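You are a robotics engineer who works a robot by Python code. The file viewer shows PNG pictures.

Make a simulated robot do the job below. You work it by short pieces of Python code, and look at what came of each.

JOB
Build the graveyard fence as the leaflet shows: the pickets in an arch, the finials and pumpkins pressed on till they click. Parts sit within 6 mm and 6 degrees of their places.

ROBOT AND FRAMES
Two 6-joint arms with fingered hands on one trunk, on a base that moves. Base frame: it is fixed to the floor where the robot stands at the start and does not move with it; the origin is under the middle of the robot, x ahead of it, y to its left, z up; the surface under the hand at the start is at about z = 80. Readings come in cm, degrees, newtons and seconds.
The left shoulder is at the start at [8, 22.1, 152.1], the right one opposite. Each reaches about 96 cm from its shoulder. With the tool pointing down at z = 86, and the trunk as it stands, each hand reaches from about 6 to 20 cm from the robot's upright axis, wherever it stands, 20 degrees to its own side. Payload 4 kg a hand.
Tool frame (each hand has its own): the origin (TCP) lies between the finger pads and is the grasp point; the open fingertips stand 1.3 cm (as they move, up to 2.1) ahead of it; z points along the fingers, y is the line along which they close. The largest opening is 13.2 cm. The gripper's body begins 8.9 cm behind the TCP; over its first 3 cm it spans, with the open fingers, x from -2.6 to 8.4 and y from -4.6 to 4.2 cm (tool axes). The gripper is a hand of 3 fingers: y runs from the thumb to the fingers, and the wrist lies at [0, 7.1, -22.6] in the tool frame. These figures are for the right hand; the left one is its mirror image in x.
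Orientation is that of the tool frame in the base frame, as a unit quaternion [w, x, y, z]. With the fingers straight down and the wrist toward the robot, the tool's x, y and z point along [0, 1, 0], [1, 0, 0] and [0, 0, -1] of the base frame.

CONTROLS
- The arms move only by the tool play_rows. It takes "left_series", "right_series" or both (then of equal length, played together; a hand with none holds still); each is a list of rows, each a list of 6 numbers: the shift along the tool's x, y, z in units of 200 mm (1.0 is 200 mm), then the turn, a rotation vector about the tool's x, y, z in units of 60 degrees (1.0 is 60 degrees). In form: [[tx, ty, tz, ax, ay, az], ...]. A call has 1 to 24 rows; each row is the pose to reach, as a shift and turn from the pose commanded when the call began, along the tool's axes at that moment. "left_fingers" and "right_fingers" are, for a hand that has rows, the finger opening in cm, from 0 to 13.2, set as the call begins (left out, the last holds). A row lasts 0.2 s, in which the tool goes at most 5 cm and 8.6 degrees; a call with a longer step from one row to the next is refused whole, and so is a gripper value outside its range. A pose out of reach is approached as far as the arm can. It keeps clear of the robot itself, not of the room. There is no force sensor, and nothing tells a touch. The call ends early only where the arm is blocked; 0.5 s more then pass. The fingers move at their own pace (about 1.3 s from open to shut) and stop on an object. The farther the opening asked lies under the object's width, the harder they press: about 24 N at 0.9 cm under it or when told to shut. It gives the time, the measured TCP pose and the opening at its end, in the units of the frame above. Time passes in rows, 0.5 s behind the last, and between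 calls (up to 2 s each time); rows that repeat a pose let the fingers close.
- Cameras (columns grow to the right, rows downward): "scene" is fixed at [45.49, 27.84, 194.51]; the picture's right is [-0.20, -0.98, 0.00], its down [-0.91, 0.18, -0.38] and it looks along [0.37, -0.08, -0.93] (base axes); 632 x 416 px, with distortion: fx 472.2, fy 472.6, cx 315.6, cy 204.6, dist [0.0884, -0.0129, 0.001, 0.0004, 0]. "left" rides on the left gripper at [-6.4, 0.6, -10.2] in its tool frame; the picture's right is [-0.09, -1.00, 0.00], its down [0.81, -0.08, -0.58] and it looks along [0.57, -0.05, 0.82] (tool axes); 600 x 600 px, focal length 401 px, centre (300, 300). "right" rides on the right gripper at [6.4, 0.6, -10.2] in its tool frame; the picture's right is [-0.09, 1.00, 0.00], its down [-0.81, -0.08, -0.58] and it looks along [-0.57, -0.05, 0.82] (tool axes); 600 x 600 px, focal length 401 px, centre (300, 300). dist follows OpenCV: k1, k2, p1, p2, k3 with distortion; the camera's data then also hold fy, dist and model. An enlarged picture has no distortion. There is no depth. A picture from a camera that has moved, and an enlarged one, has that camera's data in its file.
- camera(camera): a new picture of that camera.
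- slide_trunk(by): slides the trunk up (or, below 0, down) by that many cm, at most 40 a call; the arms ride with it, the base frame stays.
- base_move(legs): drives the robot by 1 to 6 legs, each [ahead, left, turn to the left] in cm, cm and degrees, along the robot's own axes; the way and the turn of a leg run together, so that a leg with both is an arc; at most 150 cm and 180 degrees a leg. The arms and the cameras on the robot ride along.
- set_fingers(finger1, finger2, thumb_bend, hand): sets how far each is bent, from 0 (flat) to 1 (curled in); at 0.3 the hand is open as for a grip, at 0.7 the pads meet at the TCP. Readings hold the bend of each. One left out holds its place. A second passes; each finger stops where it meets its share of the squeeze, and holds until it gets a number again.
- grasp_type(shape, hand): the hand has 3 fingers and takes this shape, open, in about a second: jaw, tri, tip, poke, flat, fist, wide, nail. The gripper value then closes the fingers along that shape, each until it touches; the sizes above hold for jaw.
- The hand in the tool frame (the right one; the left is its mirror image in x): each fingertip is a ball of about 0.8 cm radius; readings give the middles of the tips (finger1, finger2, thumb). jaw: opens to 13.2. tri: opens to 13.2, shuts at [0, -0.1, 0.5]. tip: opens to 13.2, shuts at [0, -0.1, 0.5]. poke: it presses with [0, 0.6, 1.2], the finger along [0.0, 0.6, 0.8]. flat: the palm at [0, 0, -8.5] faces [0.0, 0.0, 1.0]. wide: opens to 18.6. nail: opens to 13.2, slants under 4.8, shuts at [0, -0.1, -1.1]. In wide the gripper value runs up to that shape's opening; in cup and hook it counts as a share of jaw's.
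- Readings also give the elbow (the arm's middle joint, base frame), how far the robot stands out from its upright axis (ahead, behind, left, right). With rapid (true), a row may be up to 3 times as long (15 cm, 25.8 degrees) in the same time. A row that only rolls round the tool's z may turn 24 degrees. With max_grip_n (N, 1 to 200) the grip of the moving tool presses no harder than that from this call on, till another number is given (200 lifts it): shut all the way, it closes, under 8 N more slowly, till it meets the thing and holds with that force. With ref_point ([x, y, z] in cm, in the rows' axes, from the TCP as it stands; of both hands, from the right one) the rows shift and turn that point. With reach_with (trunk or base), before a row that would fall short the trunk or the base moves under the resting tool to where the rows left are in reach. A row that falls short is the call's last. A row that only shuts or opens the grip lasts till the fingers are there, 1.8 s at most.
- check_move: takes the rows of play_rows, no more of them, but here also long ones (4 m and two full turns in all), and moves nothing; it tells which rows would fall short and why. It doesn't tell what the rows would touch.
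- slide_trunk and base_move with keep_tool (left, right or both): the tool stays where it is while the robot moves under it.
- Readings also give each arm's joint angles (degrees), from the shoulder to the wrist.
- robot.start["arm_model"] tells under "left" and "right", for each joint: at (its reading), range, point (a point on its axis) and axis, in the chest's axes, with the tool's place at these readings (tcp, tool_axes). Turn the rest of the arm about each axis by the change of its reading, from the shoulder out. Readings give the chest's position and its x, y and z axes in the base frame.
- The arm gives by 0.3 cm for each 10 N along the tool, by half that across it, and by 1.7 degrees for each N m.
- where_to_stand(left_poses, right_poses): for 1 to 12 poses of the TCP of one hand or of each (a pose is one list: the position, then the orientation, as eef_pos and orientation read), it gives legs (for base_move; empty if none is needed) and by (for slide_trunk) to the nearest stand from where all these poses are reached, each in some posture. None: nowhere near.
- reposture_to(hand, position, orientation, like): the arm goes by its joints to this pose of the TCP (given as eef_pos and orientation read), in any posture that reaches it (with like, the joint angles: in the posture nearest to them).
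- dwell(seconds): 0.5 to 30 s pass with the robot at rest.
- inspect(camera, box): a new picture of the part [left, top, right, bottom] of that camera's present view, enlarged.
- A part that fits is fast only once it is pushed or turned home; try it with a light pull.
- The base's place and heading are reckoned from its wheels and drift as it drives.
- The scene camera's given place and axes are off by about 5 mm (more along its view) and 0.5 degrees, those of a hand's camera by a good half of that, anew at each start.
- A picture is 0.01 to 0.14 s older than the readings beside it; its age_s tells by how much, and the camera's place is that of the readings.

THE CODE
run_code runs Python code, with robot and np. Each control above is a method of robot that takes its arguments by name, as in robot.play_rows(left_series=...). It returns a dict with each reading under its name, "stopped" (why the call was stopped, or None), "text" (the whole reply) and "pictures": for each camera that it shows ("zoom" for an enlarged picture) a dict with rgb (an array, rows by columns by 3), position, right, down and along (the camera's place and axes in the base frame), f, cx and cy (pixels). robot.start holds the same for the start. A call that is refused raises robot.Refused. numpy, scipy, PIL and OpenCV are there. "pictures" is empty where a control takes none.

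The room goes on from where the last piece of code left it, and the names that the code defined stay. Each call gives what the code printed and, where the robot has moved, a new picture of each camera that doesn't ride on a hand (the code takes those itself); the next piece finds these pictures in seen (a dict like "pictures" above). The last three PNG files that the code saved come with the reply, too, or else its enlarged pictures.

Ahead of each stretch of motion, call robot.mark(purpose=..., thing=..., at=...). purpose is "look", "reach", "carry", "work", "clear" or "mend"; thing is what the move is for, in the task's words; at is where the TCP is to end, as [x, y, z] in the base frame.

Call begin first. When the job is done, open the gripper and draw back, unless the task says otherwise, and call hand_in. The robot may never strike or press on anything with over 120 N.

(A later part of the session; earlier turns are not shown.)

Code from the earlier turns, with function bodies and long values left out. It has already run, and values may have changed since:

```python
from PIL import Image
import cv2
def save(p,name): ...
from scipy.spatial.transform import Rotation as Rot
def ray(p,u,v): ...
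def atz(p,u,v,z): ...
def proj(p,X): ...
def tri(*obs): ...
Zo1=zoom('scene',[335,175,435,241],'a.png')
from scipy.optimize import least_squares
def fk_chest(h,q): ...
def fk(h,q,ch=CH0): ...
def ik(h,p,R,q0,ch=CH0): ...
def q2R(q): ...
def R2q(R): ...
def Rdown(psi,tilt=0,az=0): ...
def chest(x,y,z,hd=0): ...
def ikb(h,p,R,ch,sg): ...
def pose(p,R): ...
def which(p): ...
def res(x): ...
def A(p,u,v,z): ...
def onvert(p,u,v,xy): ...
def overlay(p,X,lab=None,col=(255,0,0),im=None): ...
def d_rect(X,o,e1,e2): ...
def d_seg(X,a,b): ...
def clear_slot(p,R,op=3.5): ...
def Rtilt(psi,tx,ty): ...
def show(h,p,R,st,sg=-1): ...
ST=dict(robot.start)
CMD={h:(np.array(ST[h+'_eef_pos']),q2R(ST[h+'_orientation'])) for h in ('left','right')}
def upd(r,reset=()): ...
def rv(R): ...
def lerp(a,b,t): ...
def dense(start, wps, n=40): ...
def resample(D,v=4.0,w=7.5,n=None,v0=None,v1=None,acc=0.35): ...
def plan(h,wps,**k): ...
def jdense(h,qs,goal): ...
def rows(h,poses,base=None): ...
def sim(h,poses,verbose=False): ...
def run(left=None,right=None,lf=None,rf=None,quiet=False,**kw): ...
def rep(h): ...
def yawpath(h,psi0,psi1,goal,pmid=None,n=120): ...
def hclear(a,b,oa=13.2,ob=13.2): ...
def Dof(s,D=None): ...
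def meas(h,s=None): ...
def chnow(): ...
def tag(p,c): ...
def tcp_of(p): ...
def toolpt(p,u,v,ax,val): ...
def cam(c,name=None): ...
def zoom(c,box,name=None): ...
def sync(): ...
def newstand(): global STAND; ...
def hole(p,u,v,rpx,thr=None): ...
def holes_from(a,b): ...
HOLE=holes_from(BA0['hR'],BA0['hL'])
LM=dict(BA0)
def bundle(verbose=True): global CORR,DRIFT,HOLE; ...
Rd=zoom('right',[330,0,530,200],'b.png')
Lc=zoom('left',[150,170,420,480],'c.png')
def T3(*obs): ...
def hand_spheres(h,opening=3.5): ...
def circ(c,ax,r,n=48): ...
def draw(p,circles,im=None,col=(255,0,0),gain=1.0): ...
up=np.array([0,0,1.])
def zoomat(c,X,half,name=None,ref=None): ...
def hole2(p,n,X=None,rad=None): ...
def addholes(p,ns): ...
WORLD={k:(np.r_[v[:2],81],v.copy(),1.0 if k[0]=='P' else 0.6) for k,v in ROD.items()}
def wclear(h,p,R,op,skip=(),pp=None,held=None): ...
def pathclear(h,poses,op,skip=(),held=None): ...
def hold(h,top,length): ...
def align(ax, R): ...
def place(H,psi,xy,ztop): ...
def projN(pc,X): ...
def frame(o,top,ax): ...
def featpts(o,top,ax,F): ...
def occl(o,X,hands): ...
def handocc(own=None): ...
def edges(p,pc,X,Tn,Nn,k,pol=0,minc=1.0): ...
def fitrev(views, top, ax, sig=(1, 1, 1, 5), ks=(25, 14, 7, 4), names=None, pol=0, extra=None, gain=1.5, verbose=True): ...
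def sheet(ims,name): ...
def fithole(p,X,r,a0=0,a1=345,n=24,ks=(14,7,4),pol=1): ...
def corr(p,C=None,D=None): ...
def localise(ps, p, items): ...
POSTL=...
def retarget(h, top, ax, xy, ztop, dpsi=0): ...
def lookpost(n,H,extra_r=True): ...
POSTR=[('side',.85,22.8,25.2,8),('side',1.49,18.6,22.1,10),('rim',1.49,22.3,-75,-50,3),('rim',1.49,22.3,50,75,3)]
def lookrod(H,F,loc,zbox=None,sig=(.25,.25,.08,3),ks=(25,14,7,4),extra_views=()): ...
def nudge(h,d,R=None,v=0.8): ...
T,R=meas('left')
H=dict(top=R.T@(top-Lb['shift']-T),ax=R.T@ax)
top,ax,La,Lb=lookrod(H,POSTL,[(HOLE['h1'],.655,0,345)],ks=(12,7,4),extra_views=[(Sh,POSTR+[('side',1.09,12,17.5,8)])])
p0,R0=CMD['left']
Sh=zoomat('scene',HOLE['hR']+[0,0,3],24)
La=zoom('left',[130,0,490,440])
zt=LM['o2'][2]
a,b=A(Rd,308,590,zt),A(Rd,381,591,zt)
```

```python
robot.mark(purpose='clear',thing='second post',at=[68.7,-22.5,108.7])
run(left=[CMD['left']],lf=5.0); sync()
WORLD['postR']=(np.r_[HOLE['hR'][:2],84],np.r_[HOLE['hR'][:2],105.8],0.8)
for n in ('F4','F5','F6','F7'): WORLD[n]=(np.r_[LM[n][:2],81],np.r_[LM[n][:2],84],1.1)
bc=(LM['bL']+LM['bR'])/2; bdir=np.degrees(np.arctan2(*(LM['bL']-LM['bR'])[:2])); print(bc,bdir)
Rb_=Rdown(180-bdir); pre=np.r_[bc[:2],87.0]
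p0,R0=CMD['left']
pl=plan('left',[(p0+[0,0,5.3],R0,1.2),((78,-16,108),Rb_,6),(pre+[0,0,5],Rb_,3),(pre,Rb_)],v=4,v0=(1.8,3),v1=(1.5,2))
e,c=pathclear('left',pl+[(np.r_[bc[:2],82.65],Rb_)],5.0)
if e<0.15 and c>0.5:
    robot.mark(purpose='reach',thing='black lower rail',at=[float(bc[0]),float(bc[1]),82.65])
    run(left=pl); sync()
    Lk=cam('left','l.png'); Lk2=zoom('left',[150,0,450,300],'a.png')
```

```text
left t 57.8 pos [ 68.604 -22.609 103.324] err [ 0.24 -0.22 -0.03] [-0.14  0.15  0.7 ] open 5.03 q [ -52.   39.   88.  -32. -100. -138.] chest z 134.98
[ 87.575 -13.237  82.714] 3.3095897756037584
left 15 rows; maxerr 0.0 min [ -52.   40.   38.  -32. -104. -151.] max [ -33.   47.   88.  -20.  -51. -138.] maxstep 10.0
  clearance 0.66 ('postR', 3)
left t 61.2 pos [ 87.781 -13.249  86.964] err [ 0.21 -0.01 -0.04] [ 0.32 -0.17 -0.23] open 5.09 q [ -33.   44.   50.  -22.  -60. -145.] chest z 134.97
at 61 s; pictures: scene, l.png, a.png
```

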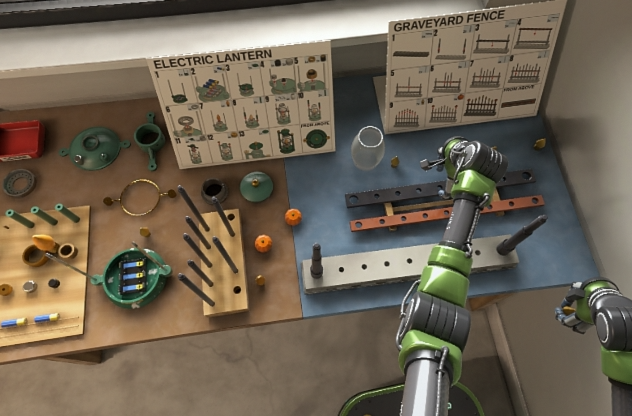

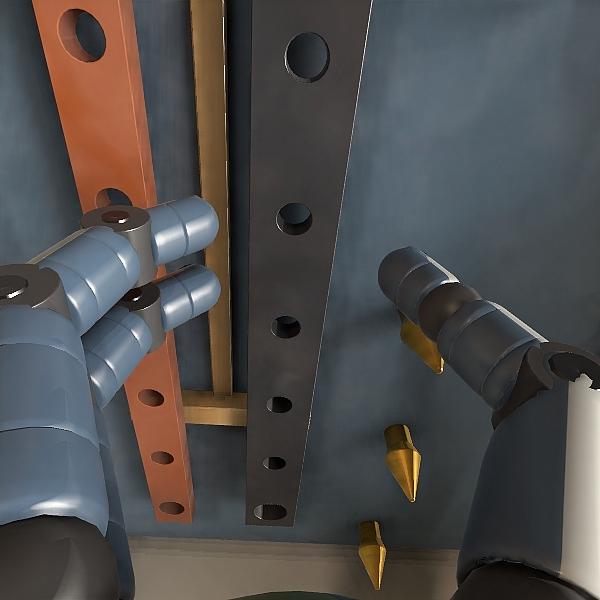

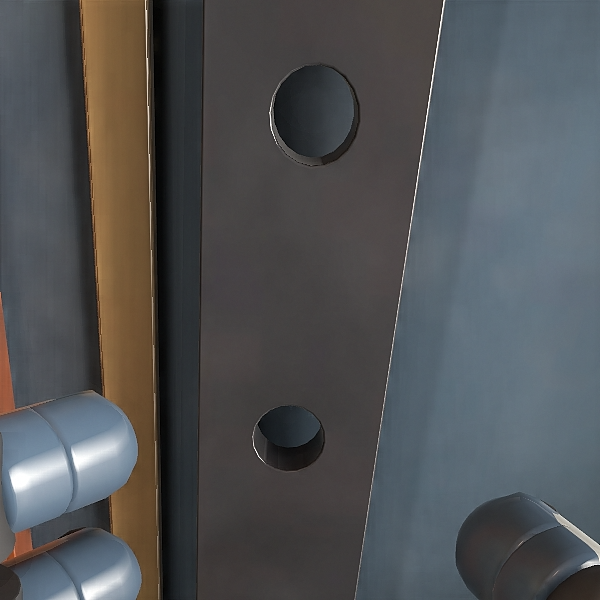

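```python
SP=np.linalg.norm(HOLE['h5']-HOLE['h4']); LE=np.linalg.norm(HOLE['hL']-HOLE['h4']); print(SP,LE)
SS=[-LE,-3*SP,-2*SP,-SP,0,SP,2*SP,3*SP,LE]
def railpts(c,Rr,w,rend,srange,rh=.69,holes=True):
    # rail frame: x across, y along (to the left), z up; c = middle of the top face
    X=[];Tn=[];Nn=[]
    for s in np.arange(srange[0],srange[1]+.01,0.75):
        for sg in (1,-1): X.append([sg*w/2,s,0]);Tn.append([0,1,0]);Nn.append([sg,0,0])
    for i,s in enumerate(SS):
        if holes and srange[0]<=s<=srange[1]:
            r=rend if i in(0,8) else rh
            for a in np.linspace(0,2*np.pi,16,endpoint=False):
                X.append([r*np.cos(a),s+r*np.sin(a),0]);Tn.append([-np.sin(a),np.cos(a),0]);Nn.append([np.cos(a),np.sin(a),0])
    return c+np.array(X)@Rr.T,np.array(Tn)@Rr.T,np.array(Nn)@Rr.T
def fitrail(views,c0,R0,w,rend,sig=(.5,.5,.3,2,1,2),ks=(12,7,4,3),gain=1.8,extra=None):
    x=np.zeros(6); un=lambda x:(c0+x[:3],Rot.from_rotvec(np.radians(x[3:])).as_matrix()@R0)
    PC=[corr(p) for p,_ in views]; OC=[handocc(which(p)) for p,_ in views]
    for k in ks:
        M=[]
        for (p,sr),pc,oc in zip(views,PC,OC):
            X,Tn,Nn=railpts(*un(x),w,rend,sr); E,n,ok=edges(p,pc,X,Tn,Nn,k); ok&=~occl(pc['position'],X,oc); M.append((E,n,ok))
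        def f(x,raw=False):
            r=[(((projN(pc,railpts(*un(x),w,rend,sr)[0])-E)*n).sum(1))[ok] for (p,sr),pc,(E,n,ok) in zip(views,PC,M)]
            if raw: return r
            r=np.concatenate(r); c=max(k/5,0.8); r=np.sign(r)*c*np.sqrt(np.log1p((r/c)**2))/1.5
            return np.r_[r,x/np.array(sig),extra(*un(x)) if extra else []]
        x=least_squares(f,x,x_scale=.1).x
    print('railfit',[(len(a),round(float(np.median(np.abs(a))),2)) for a in f(x,True) if len(a)],x.round(2)); ims=[]
    for (p,sr),pc,(E,n,ok) in zip(views,PC,M):
        im=np.clip(p['rgb']*gain,0,255).astype(np.uint8); U=projN(pc,railpts(*un(x),w,rend,sr)[0])
        for a,o in zip(U,ok):
            if np.abs(a).max()<2000: cv2.circle(im,(int(round(a[0])),int(round(a[1]))),1,(255,0,0) if o else (0,0,255),-1)
        ims.append(im)
    return (*un(x),ims)
Rz=lambda d: Rot.from_euler('z',d,degrees=True).as_matrix()
Lk3=zoom('left',[190,300,390,560])
c,Rr,ims=fitrail([(Lk2,(-2,7)),(Lk3,(-24,-4))],bc,Rz(-bdir),3.6,1.175,sig=(.5,.5,.3,.2,.2,1)); print(c,Rr[:,1]); sheet(ims,'a.png')
T,R=meas('left'); print(R.T@(c-T),R.T@Rr[:,1])
```

```text
5.498453341660269 22.493955736374172
railfit [(52, 0.62), (118, 0.5)] [-0.14 -0.13 -0.14 -0.1  -0.01 -0.08]
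[ 87.43  -13.37   82.574] [ 0.059  0.998 -0.002]
[0.167 0.354 4.388] [-1.     0.003  0.007]
at 61 s; pictures: a.png
```

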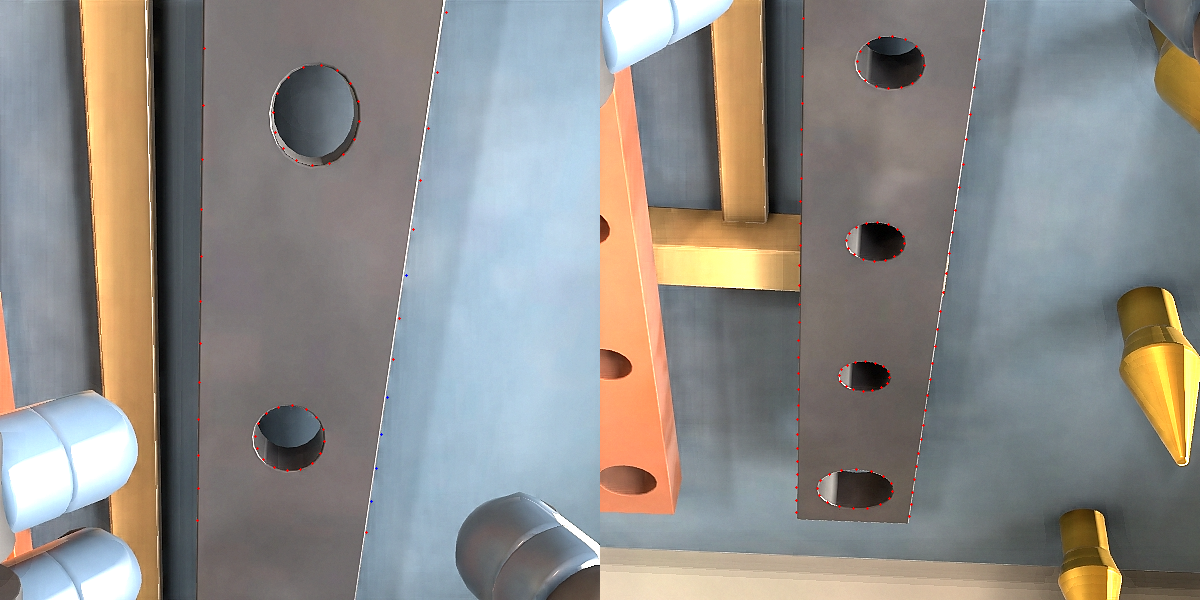

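```python
d=c-T+R[:,1]*0.05; d[2]-=0.03
p0,R0=CMD['left']
run(left=plan('left',[(p0+[d[0],d[1],d[2]+2],R0,1),(p0+d,R0)],v=1.6))
run(left=[CMD['left']],lf=0,max_grip_n=20); print(ST['left_fingertips'])
Lk2=zoom('left',[150,0,450,300]); Lk3=zoom('left',[170,330,440,600]); sheet([Lk2['rgb'],Lk3['rgb']],'a.png')
```

```text
left t 62.7 pos [ 87.371 -13.301  82.614] err [-0.01  0.07  0.07] [0. 0. 0.] open 5.09 q [ -34.   45.   42.  -24.  -53. -141.] chest z 134.97
left t 64.6 pos [ 87.371 -13.301  82.594] err [-0.01  0.07  0.05] [0. 0. 0.] open 3.31 q [ -34.   45.   42.  -24.  -53. -141.] chest z 134.96
[[-1.19, 2.22, 0.49], [1.25, 2.01, 0.44], [0.08, -2.58, 0.33]]
at 65 s; pictures: scene, a.png
```

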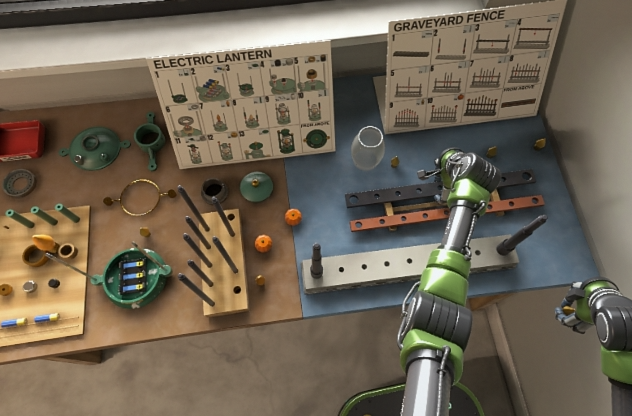

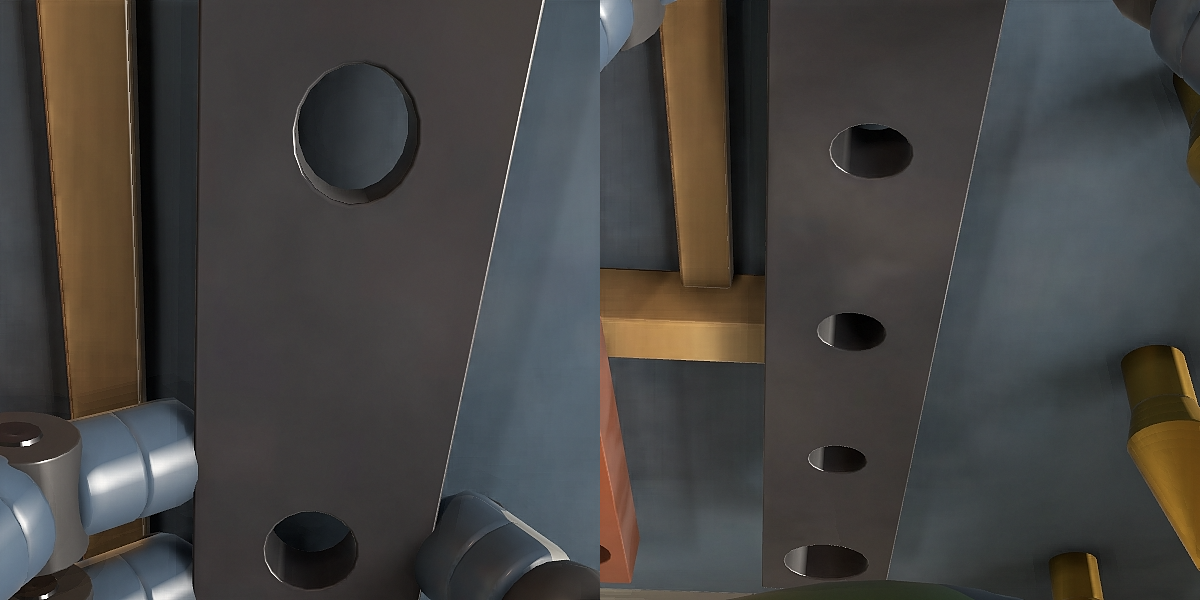

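```python
T,R=meas('left')
c,Rr,ims=fitrail([(Lk2,(-1,7)),(Lk3,(-23,-4))],c,Rr,3.6,1.175,sig=(.5,.5,.2,.2,.2,1)); HR=dict(c=R.T@(c-T),R=R.T@Rr); print(HR['c'],HR['R'][:,1])
FD=np.degrees(np.arctan2(*(HOLE['hL']-HOLE['hR'])[:2])); RF=Rz(-FD); print(FD)
def railgoal(HR,ztop):
    R=RF@HR['R'].T; return np.r_[HOLE['h4'][:2],ztop]-R@HR['c'],R
g=railgoal(HR,109.0); sync(); p0,R0=CMD['left']
pl=plan('left',[(p0+[0,0,6],R0,3),((83,-7,109.6),g[1],9),g],v=3.5,v0=(1.0,1.5),v1=(1.2,1),acc=0.25)
e,cl=pathclear('left',pl,3.4,held=([24.5,0,.5],[-24.5,0,.5],0.6)); print(min(wclear('left',p,R,3.4,held=([24.5,y,.5],[-24.5,y,.5],0.6)) for p,R in pl for y in(-1.3,1.3)))
def lookrail(HR,w,rend,sig=(.3,.3,.2,2,2,2)):
    T,R=meas('left'); a=zoom('left',[150,0,450,300]); b=zoom('left',[170,330,440,600])
    c,Rr,ims=fitrail([(a,(-1,7)),(b,(-23,-4))],T+R@HR['c'],R@HR['R'],w,rend,sig=sig,ks=(25,14,7,4,3)); return c,Rr,ims,a,b
if e<0.15 and cl>0.5:
    robot.mark(purpose='carry',thing='black lower rail onto the posts',at=[70.07,0.03,89.3])
    run(left=pl); print(ST['left_fingertips'])
    c,Rr,ims,La,Lb=lookrail(HR,3.6,1.175); print(c-HOLE['h4'],np.degrees(rv(Rr@RF.T))); sheet(ims,'a.png')
    Sl=zoomat('scene',c+Rr[:,1]*LE,24); Sr=zoomat('scene',c-Rr[:,1]*LE,24); sheet([Sl['rgb'],Sr['rgb']],'b.png')
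```

```text
railfit [(48, 0.78), (116, 0.77)] [ 0.06  0.12  0.14 -0.03 -0.03 -0.14]
[-0.062 -0.112 -0.119] [-1.     0.     0.008]
4.122111667377813
left 17 rows; maxerr 0.0 min [ -33.   28.   39.  -24. -112. -166.] max [ -30.   46.  121.  -17.  -52. -141.] maxstep 8.0
  clearance 1.03 ('postR', 16)
(np.float64(1.210970268259165), 'postR')
left t 68.4 pos [ 69.949  -0.092 109.034] err [ 0.   -0.07  0.15] [-0.28  0.13 -0.05] open 3.31 q [ -31.   28.  122.  -19. -112. -166.] chest z 134.97
[[-1.19, 2.22, 0.49], [1.25, 2.01, 0.44], [0.08, -2.58, 0.33]]
railfit [(48, 0.84), (115, 0.49)] [ 0.02 -0.12 -0.15  0.02 -0.61  0.11]
[ 0.019 -0.187 24.92 ] [-0.259 -0.477  0.06 ]
at 68 s; pictures: scene, a.png, b.png
```

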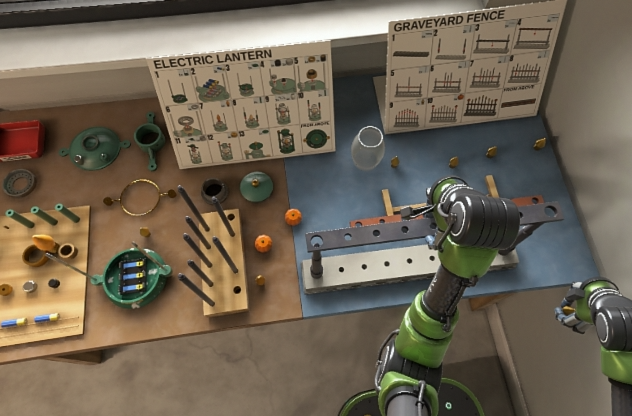

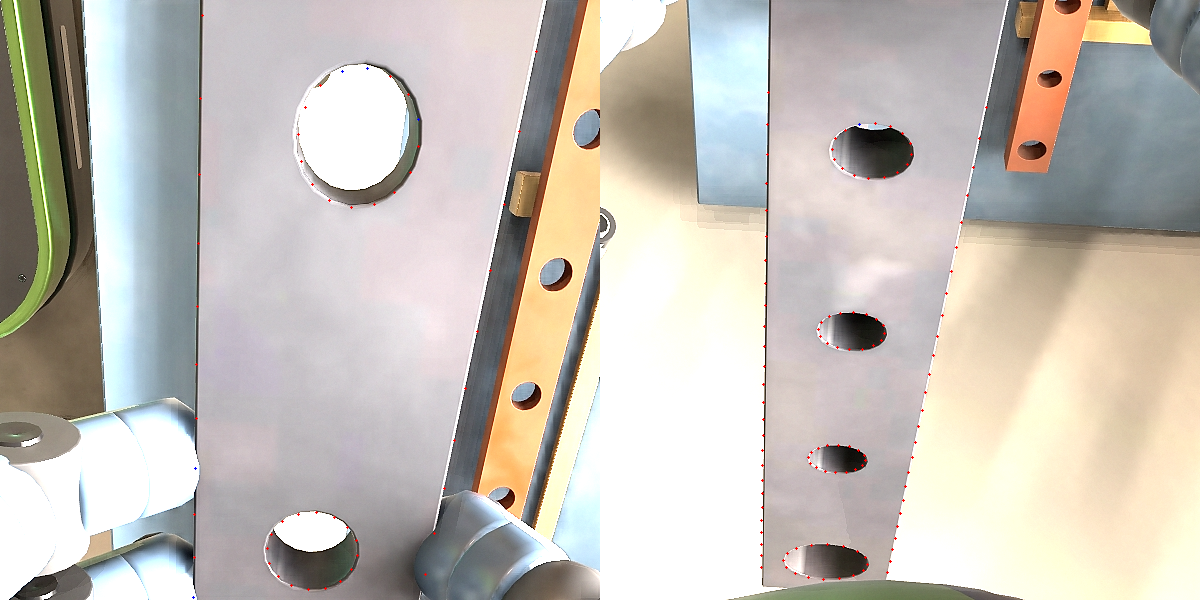

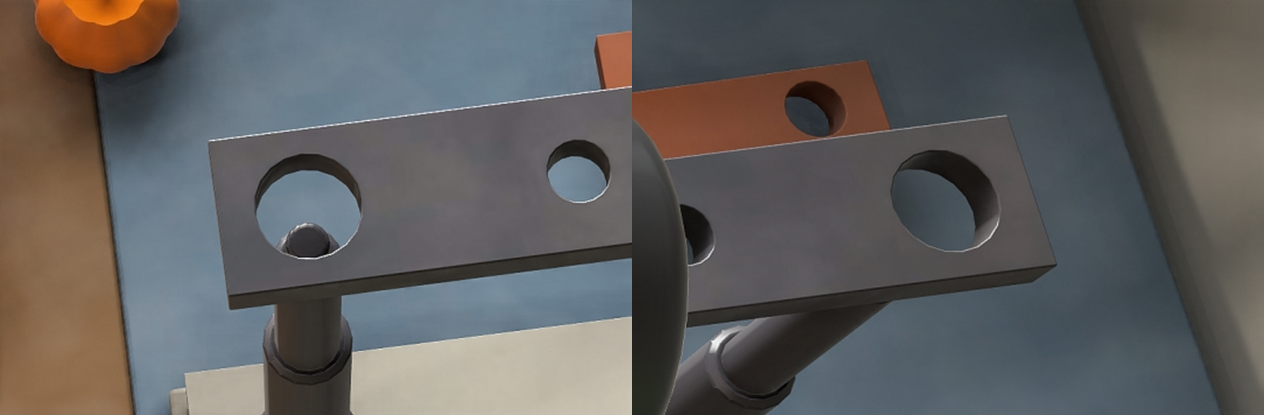

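```python
def scenerail(c,Rr,w,rend):
    Sl=zoomat('scene',c+Rr[:,1]*(LE-2),24); Sr=zoomat('scene',c-Rr[:,1]*(LE-1),24)
    c2,R2,ims=fitrail([(Sl,(15.5,24)),(Sr,(-24,-19))],c,Rr,w,rend,sig=(.5,.5,.12,.25,.3,1),ks=(14,7,4,3),gain=1.5)
    for n,s in (('hL',1),('hR',-1)): print(n,'scene',(c2+s*LE*R2[:,1]-HOLE[n]).round(2),'hand',(c+s*LE*Rr[:,1]-HOLE[n]).round(2))
    return c2,R2,ims,Sl,Sr
c2,R2,ims,Sl,Sr=scenerail(c,Rr,3.6,1.175); sheet(ims,'a.png')
print('postL top',A(Sl,307.5,240,106.4)-HOLE['hL'] if False else '')
```

```text
railfit [(53, 0.53), (29, 0.42)] [ 0.15  0.13 -0.01  0.04  0.1   0.11]
hL scene [ 0.1  -0.06 24.83] hand [-0.   -0.19 24.83]
hR scene [ 0.23 -0.07 24.98] hand [ 0.04 -0.19 25.01]
postL top
at 68 s; pictures: a.png
```

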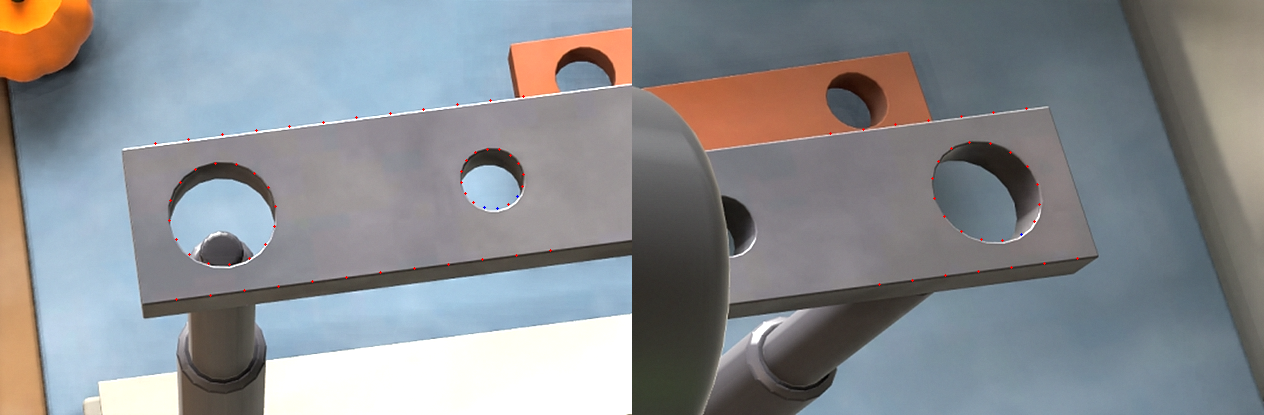

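```python
T,R=meas('left'); HR=dict(c=R.T@(c-T),R=R.T@Rr)
p0,R0=CMD['left']; R1=Rot.from_rotvec(np.radians([0.2,0.4,-0.15])).as_matrix()@R0
run(left=plan('left',[(p0+[-0.15,0.07,-1.2],R1,0.5),(p0+[-0.15,0.07,-8.7],R1)],v=1.6))
c,Rr,ims,La,Lb=lookrail(HR,3.6,1.175,sig=(.2,.2,.1,1,1,1)); print(np.degrees(rv(Rr@RF.T)))
c2,R2,ims,Sl,Sr=scenerail(c,Rr,3.6,1.175); sheet(ims,'a.png')
```

```text
left t 70.3 pos [ 69.849   0.027 100.224] err [ 0.05 -0.02  0.04] [ 0.09 -0.2   0.26] open 3.25 q [ -32.   18.  119.  -18. -100. -162.] chest z 135.01
railfit [(48, 0.25), (113, 0.23)] [ 0.12  0.08  0.11 -0.09 -0.19 -0.03]
[ 0.216 -0.608  0.194]
railfit [(51, 0.46), (26, 0.5)] [ 0.04  0.01 -0.01 -0.03  0.1  -0.07]
hL scene [ 0.02  0.03 16.3 ] hand [-0.04  0.01 16.32]
hR scene [ 0.12  0.02 16.13] hand [ 0.11  0.   16.12]
at 70 s; pictures: scene, a.png
```

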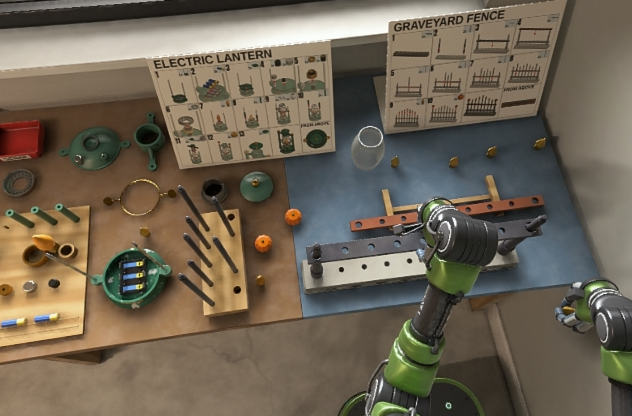

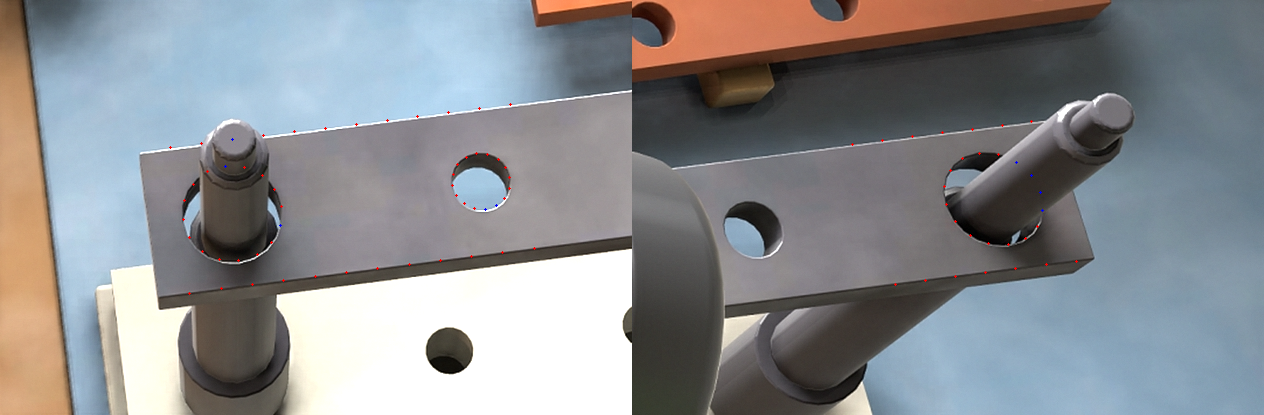

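```python
print(A(Sl,234,139,106.4)-HOLE['hL'],A(Sr,481,113,106.4)-HOLE['hR'])
T,R=meas('left'); HR=dict(c=R.T@(c-T),R=R.T@Rr)
p0,R0=CMD['left']
run(left=plan('left',[(p0+[-0.05,-0.02,-0.6],R0),(p0+[-0.05,-0.02,-3.0],R0)],v=0.7))
c,Rr,ims,La,Lb=lookrail(HR,3.6,1.175,sig=(.2,.2,.1,3,1,1)); print(np.degrees(rv(Rr@RF.T)))
c2,R2,ims,Sl,Sr=scenerail(c,Rr,3.6,1.175); sheet(ims,'a.png')
```

```text
[ 0.004 -0.022 22.315] [-0.01  -0.114 22.315]
left t 72.0 pos [69.909 -0.002 97.254] err [ 0.16 -0.03  0.07] [ 0.09 -0.2   0.1 ] open 3.28 q [ -32.   15.  117.  -18.  -95. -160.] chest z 135.01
railfit [(49, 0.4), (111, 0.25)] [-0.15  0.01  0.    0.06 -0.13 -0.02]
[ 0.28  -0.737  0.008]
railfit [(46, 0.47), (27, 1.03)] [ 0.04  0.1  -0.02 -0.01  0.1   0.04]
hL scene [-0.03  0.09 13.36] hand [-0.06 -0.01 13.39]
hR scene [ 0.01  0.08 13.12] hand [-0.05 -0.01 13.12]
at 72 s; pictures: scene, a.png
```

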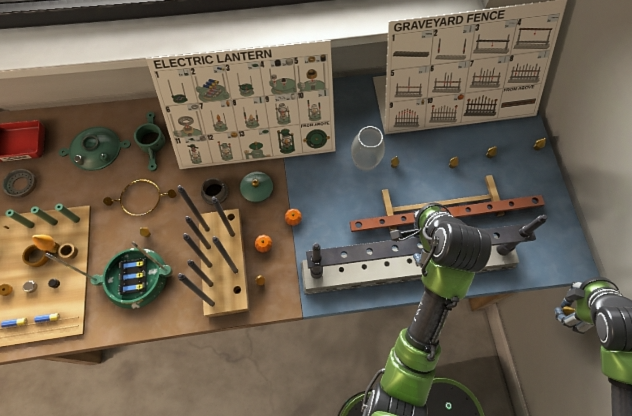

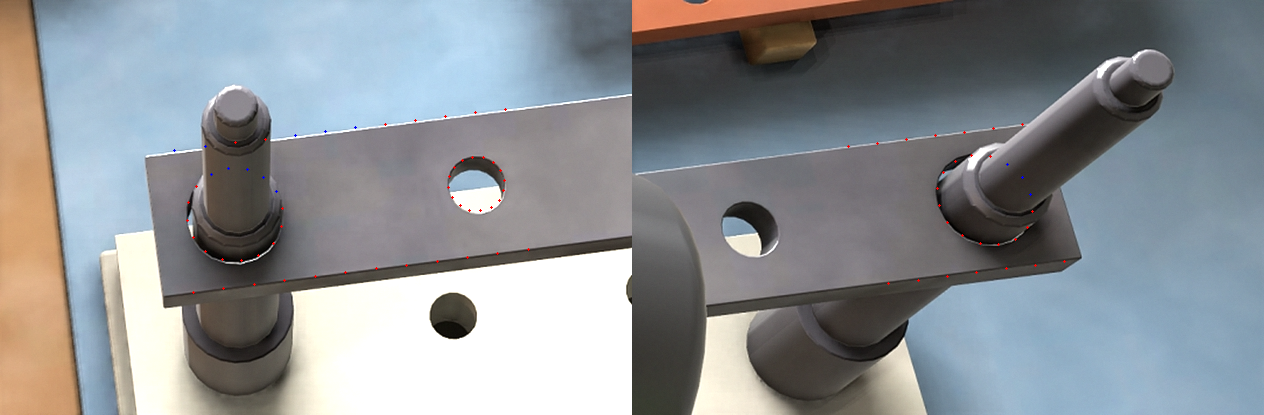

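```python
o=corr(Sl)['position']; e1=(o-HOLE['hL']); e1[2]=0; e1/=np.linalg.norm(e1)
print('collar top',onvert(Sl,238,362.5,HOLE['hL']+1.5*e1),'bottom',onvert(Sl,238,394.5,HOLE['hL']+1.5*e1))
a=A(Sr,1081-632,257,c2[2]-0.15); print('thick',a,onvert(Sr,1060-632,272,a))
a=A(Sl,163.5,296,c2[2]+0.1); print('thick',a,onvert(Sl,166,308,a))
o=corr(Sr)['position']; e1=(o-HOLE['hR']); e1[2]=0; e1/=np.linalg.norm(e1)
Image.fromarray(draw(Sr,[(HOLE['hR'],up,1.5),(HOLE['hR']+up*4.0,up,1.5),(HOLE['hR']+up*14.4,up,1.0)],gain=1.6)).save('a.png')
```

```text
collar top [70.211 22.758 88.025] bottom [70.211 22.759 84.296]
thick [ 66.567 -24.135  97.173] [ 66.57  -24.134  95.938]
thick [69.989 24.653 97.423] [69.984 24.612 96.23 ]
at 72 s; pictures: a.png
```

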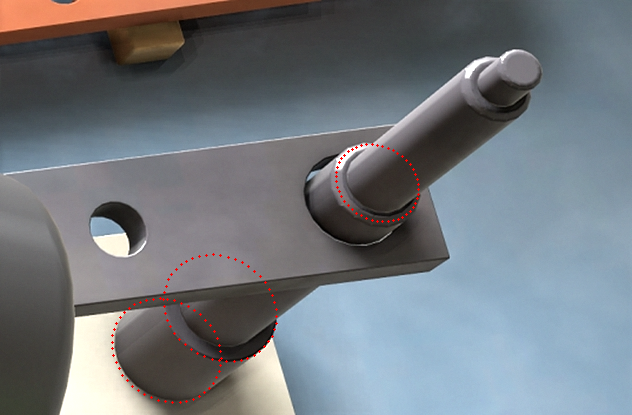

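```python
T,R=meas('left'); HR=dict(c=R.T@(c-T),R=R.T@Rr)
p0,R0=CMD['left']
run(left=plan('left',[(p0+[0.02,-0.04,-8.05],R0)],v=1.4,v1=(0.6,0.6)))
c,Rr,ims,La,Lb=lookrail(HR,3.6,1.175,sig=(.2,.2,.1,3,1,1)); print(np.degrees(rv(Rr@RF.T)))
c2,R2,ims,Sl,Sr=scenerail(c,Rr,3.6,1.175); sheet(ims,'a.png')
```

```text
left t 74.6 pos [69.899 -0.092 89.204] err [ 0.13 -0.08  0.07] [ 0.09 -0.2   0.1 ] open 3.28 q [ -32.    9.  110.  -18.  -83. -156.] chest z 135.01
railfit [(51, 0.77), (114, 0.47)] [-0.09  0.06 -0.09 -0.41  0.62 -0.04]
[-0.135 -0.121 -0.028]
railfit [(48, 0.62), (24, 0.69)] [ 0.14 -0.    0.02 -0.09  0.11  0.05]
hL scene [-0.02 -0.04  5.05] hand [-0.15 -0.04  5.06]
hR scene [-0.01 -0.04  5.22] hand [-0.17 -0.04  5.16]
at 75 s; pictures: scene, a.png
```

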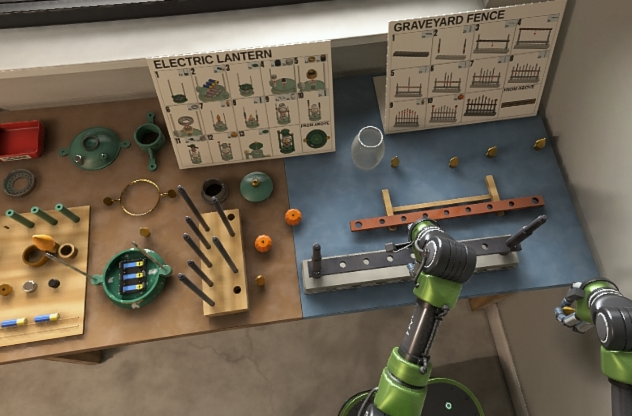

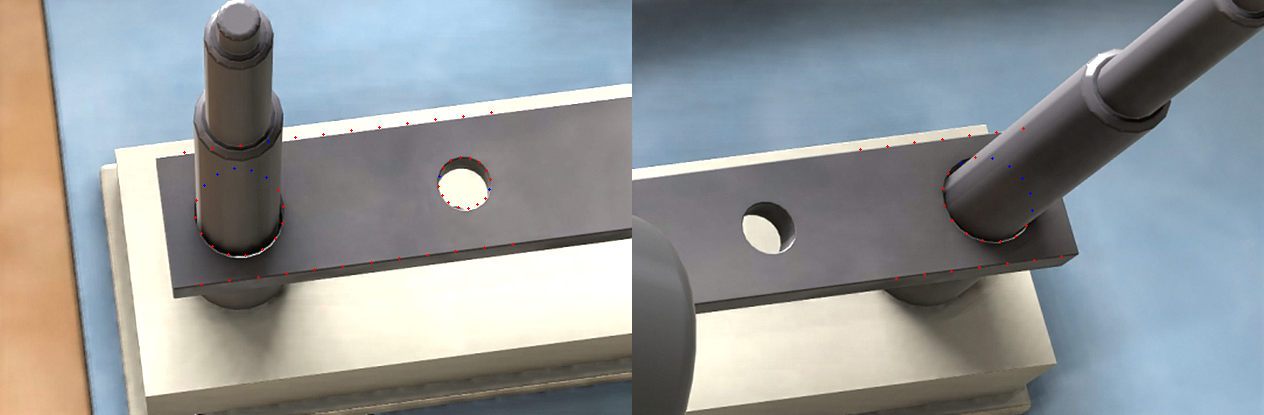

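```python
robot.mark(purpose='clear',thing='black lower rail',at=[70,0,93])
run(left=[CMD['left']],lf=5.0); sync()
WORLD['black']=(HOLE['hL']+[0,0,3.4],HOLE['hR']+[0,0,3.4],1.8)
oc=(LM['oL']+LM['oR'])/2; odir=np.degrees(np.arctan2(*(LM['oL']-LM['oR'])[:2])); print(oc,odir)
Ro=Rdown(180-odir); pre=np.r_[oc[:2],86.6]
p0,R0=CMD['left']
pl=plan('left',[(p0+[0,0,4.6],R0,1.5),(pre+[0,0,7],Ro,3),(pre,Ro)],v=3.5,v0=(1.5,2),v1=(1.5,2))
e,cl=pathclear('left',pl+[(np.r_[oc[:2],82.65],Ro)],5.0)
if e<0.15 and cl>0.4:
    robot.mark(purpose='reach',thing='orange upper rail',at=[float(oc[0]),float(oc[1]),82.65])
    run(left=pl); sync()
    Lk2=zoom('left',[150,0,450,300]); Lk3=zoom('left',[190,300,390,560])
    c,Rr,ims=fitrail([(Lk2,(-2,7)),(Lk3,(-24,-4))],oc,Rz(-odir),2.58,.88,sig=(.5,.5,.3,.2,.2,1),ks=(25,14,7,4,3),gain=1.2); print(c,Rr[:,1]); sheet(ims,'a.png')
    T,R=meas('left'); print(R.T@(c-T),R.T@Rr[:,1])
```

```text
left t 75.8 pos [69.74  -0.143 89.124] err [-0.03 -0.13 -0.01] [ 0.09 -0.2   0.1 ] open 5.11 q [ -32.    9.  110.  -18.  -83. -156.] chest z 135.01
[ 80.623 -12.919  82.642] 3.2181054834596647
left 13 rows; maxerr 0.0 min [ -36.   10.   63.  -23.  -88. -158.] max [ -31.   34.  112.  -18.  -63. -142.] maxstep 9.0
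  clearance 0.81 ('black', 0)
left t 78.9 pos [ 80.73  -13.062  86.554] err [ 0.11 -0.14 -0.05] [-0.24  0.09 -0.49] open 5.11 q [ -37.   32.   70.  -22.  -69. -145.] chest z 135.01
railfit [(56, 0.4), (118, 0.23)] [-0.15 -0.07  0.01 -0.12 -0.01 -0.08]
[ 80.469 -12.993  82.652] [ 0.058  0.998 -0.002]
[-0.069  0.26   3.902] [-1.     0.007 -0.002]
at 79 s; pictures: scene, a.png
```

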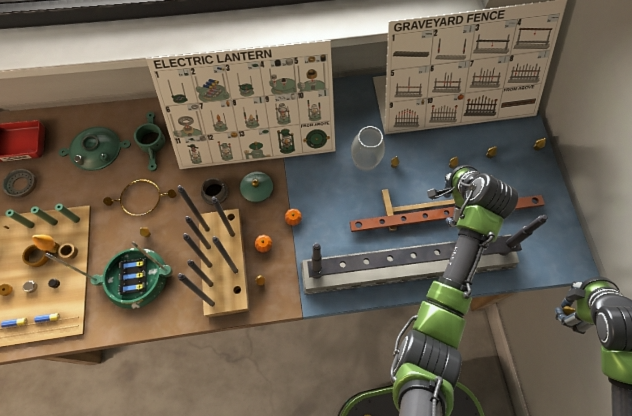

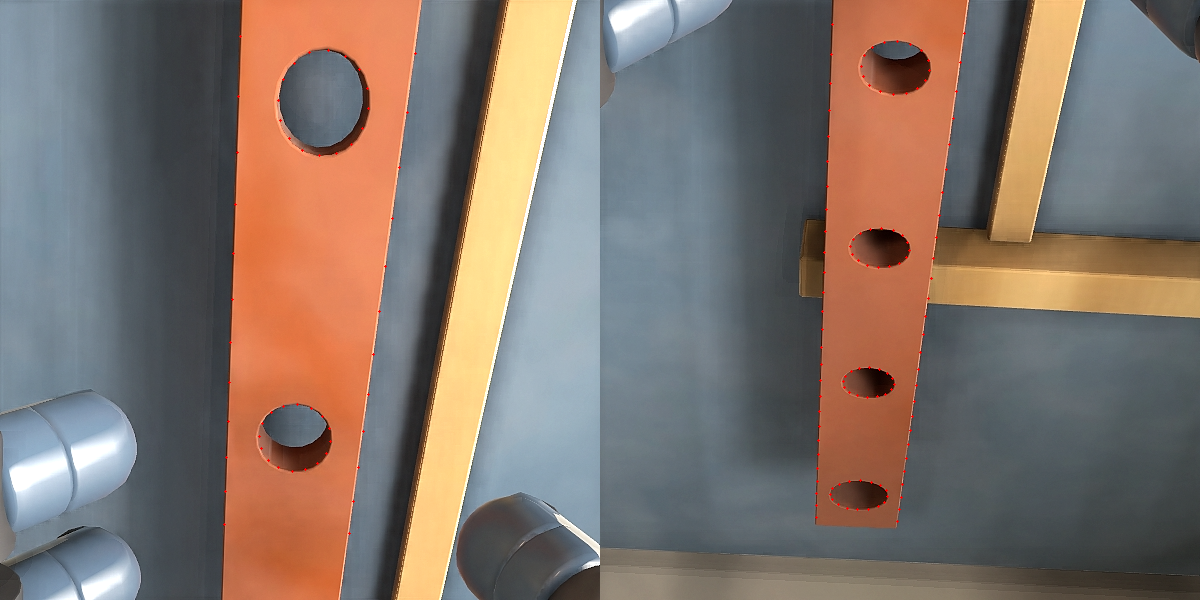

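```python
d=c-T+R[:,1]*0.05; d[2]-=0.05
p0,R0=CMD['left']; R1=Rz(0.4)@R0
run(left=plan('left',[(p0+[d[0],d[1],d[2]+2],R1,1),(p0+d,R1)],v=1.6),lf=4.0)
run(left=[CMD['left']],lf=0,max_grip_n=20); print(ST['left_fingertips'])
Lk2=zoom('left',[150,0,450,300]); Lk3=zoom('left',[170,330,440,600])
T,R=meas('left')
c,Rr,ims=fitrail([(Lk2,(-1,7)),(Lk3,(-23,-4))],c,Rr,2.58,.88,sig=(.5,.5,.2,.2,.2,1),ks=(25,14,7,4,3),gain=1.2); HR=dict(c=R.T@(c-T),R=R.T@Rr); print(HR['c'],HR['R'][:,1]); sheet(ims,'c.png')
g=railgoal(HR,108.5); sync(); p0,R0=CMD['left']
pl=plan('left',[(p0+[0,0,6],R0,3),((79,-5,109.3),g[1],7),g],v=3.5,v0=(1.0,1.5),v1=(1.2,1),acc=0.25)
e,cl=pathclear('left',pl,2.4,held=([24.5,0,.5],[-24.5,0,.5],0.6)); cl2=min(wclear('left',p,R,3.4,held=([24.5,y,.5],[-24.5,y,.5],0.6)) for p,R in pl for y in(-.8,.8)); print(cl2)
if e<0.15 and cl2[0]>0.4 and 2.0<ST['left_opening']<2.8 and abs(HR['c'][2])<0.4:
    robot.mark(purpose='carry',thing='orange upper rail onto the posts',at=[70.07,0.03,99.7])
    run(left=pl); print(ST['left_fingertips'])
    c,Rr,ims,La,Lb=lookrail(HR,2.58,.88); print(c-HOLE['h4'],np.degrees(rv(Rr@RF.T))); sheet(ims,'a.png')
    c2,R2,ims,Sl,Sr=scenerail(c,Rr,2.58,.88); sheet(ims,'b.png')
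```

```text
left t 80.2 pos [ 80.319 -12.804  82.514] err [-0.1   0.19 -0.09] [ 0.16 -0.    0.17] open 3.87 q [ -37.   31.   66.  -23.  -64. -142.] chest z 135.01
left t 81.5 pos [ 80.309 -12.804  82.484] err [-0.11  0.19 -0.12] [0.17 0.16 0.17] open 2.17 q [ -37.   31.   66.  -23.  -64. -142.] chest z 135.0
[[-1.11, 1.82, 0.54], [1.17, 1.73, 0.46], [0.0, -1.83, 0.36]]
railfit [(50, 0.35), (116, 0.38)] [-0.24  0.23  0.06  0.05 -0.1   0.27]
[-0.035  0.082 -0.225] [-1.     0.002 -0.   ]
left 16 rows; maxerr 0.0 min [ -37.   28.   65.  -23. -111. -166.] max [ -30.   37.  121.  -17.  -64. -142.] maxstep 7.0
  clearance 0.59 ('postL', 15)
(np.float64(0.6383878654090578), 'postL')
left t 85.1 pos [ 70.179  -0.111 108.534] err [ 0.04 -0.1   0.26] [-0.24 -0.1   0.2 ] open 2.09 q [ -31.   28.  122.  -18. -112. -165.] chest z 135.01
[[-1.11, 1.82, 0.54], [1.17, 1.73, 0.46], [0.0, -1.83, 0.36]]
railfit [(44, 0.88), (114, 0.67)] [-0.03 -0.05 -0.11 -0.11 -1.57 -0.16]
[ 0.01  -0.147 24.563] [-0.353 -1.672  0.04 ]
railfit [(56, 0.3), (30, 0.26)] [ 0.06  0.03 -0.03  0.08  0.05  0.12]
hL scene [ 0.01 -0.11 24.47] hand [-0.   -0.15 24.47]
hR scene [ 0.14 -0.12 24.59] hand [ 0.02 -0.15 24.65]
at 85 s; pictures: scene, c.png, a.png, b.png
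```

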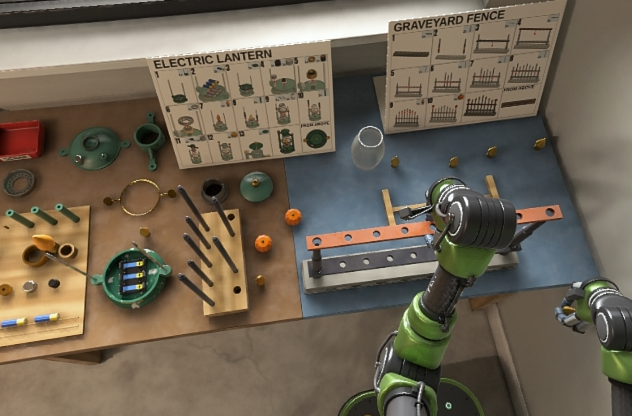

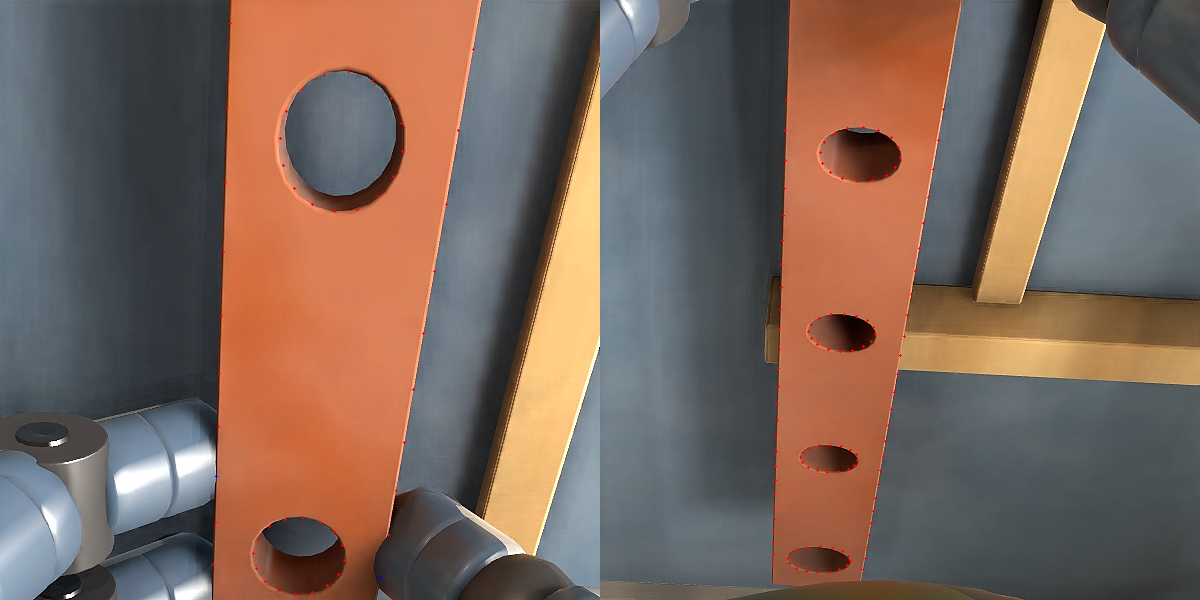

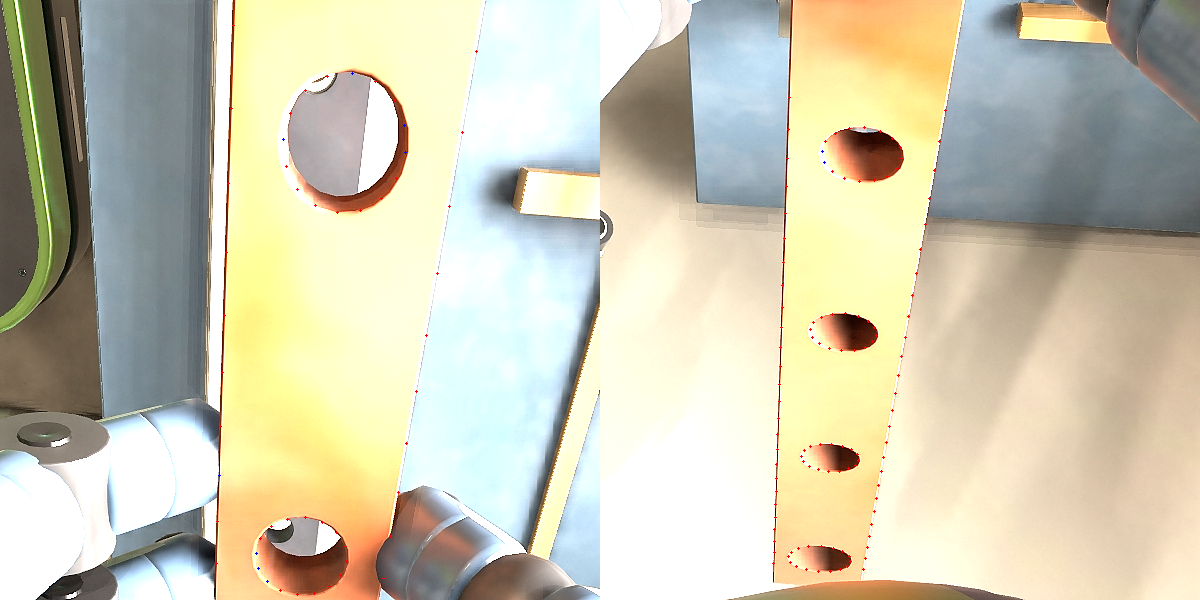

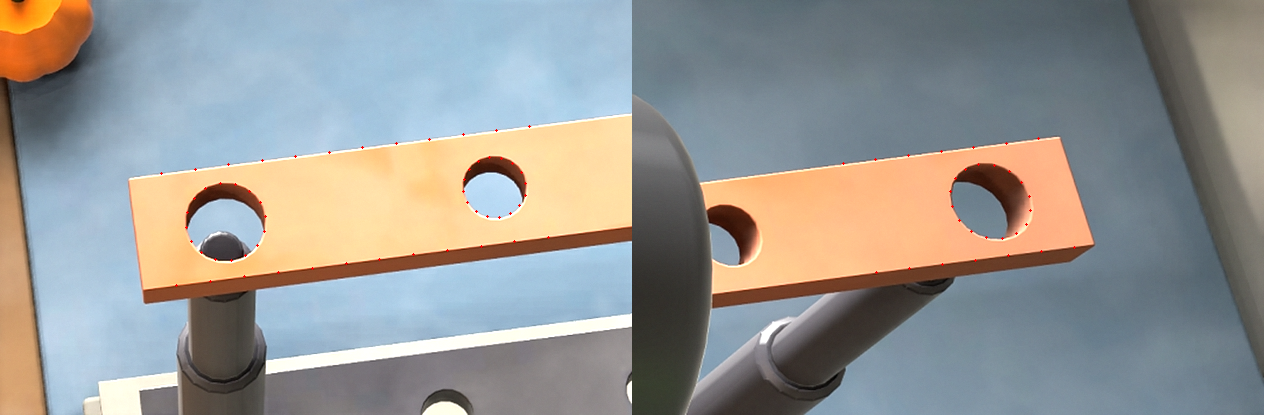

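```python
T,R=meas('left'); HR=dict(c=R.T@(c-T),R=R.T@Rr)
p0,R0=CMD['left']; R1=Rot.from_rotvec(np.radians([0.2,1.0,-0.12])).as_matrix()@R0
run(left=plan('left',[(p0+[-0.07,0.07,-1.0],R1),(p0+[-0.07,0.07,-4.2],R1)],v=0.7))
c,Rr,ims,La,Lb=lookrail(HR,2.58,.88,sig=(.2,.2,.1,3,1,1)); print(np.degrees(rv(Rr@RF.T)))
c2,R2,ims,Sl,Sr=scenerail(c,Rr,2.58,.88); sheet([Sl['rgb'],Sr['rgb']],'a.png')
```

```text
left t 87.1 pos [ 69.999   0.068 104.254] err [-0.07  0.01  0.18] [-0.24 -0.13  0.16] open 2.09 q [ -31.   23.  120.  -17. -106. -164.] chest z 135.01
railfit [(46, 0.75), (110, 0.38)] [ 0.05 -0.03  0.1  -0.02 -0.52  0.05]
[-0.182 -1.229 -0.07 ]
railfit [(54, 0.35), (27, 0.45)] [ 0.14  0.   -0.05  0.08  0.09  0.15]
hL scene [-0.01  0.   20.32] hand [-0.09 -0.   20.35]
hR scene [ 0.05 -0.   20.34] hand [-0.14  0.   20.43]
at 87 s; pictures: scene, a.png
```

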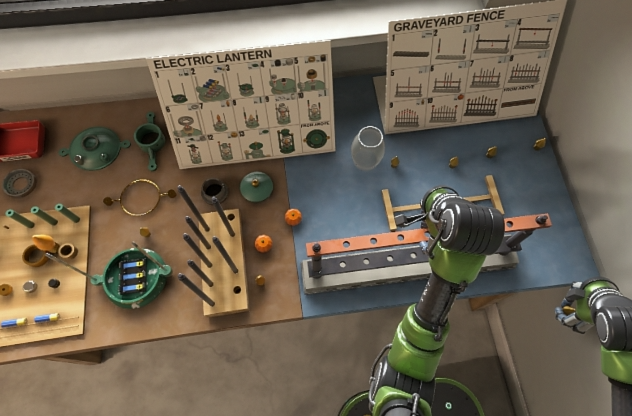

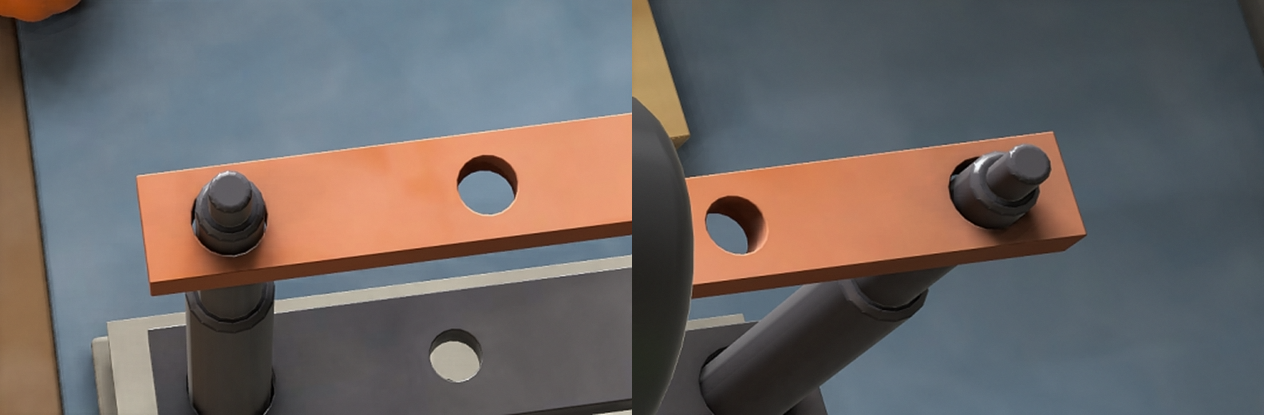

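```python
T,R=meas('left'); HR=dict(c=R.T@(c-T),R=R.T@Rr)
p0,R0=CMD['left']
run(left=plan('left',[(p0+[0,0,-4.88],R0)],v=1.2,v1=(0.6,0.6)))
c,Rr,ims,La,Lb=lookrail(HR,2.58,.88,sig=(.2,.2,.1,3,1,1)); print(np.degrees(rv(Rr@RF.T)))
c2,R2,ims,Sl,Sr=scenerail(c,Rr,2.58,.88); sheet([Sl['rgb'],Sr['rgb']],'a.png')
```

```text
left t 88.8 pos [69.969 -0.052 99.604] err [-0.1  -0.11  0.41] [-0.16 -0.06  0.16] open 2.11 q [ -31.   18.  118.  -16. -100. -161.] chest z 135.01
railfit [(47, 0.66), (111, 0.37)] [ 0.07  0.02 -0.06 -0.09  0.23  0.06]
[-0.184 -0.918 -0.014]
railfit [(53, 0.38), (28, 0.45)] [ 0.08  0.06 -0.   -0.03  0.1   0.01]
hL scene [ 0.01 -0.04 15.62] hand [-0.07 -0.1  15.64]
hR scene [ 0.   -0.04 15.74] hand [-0.08 -0.1  15.73]
at 89 s; pictures: scene, a.png
```

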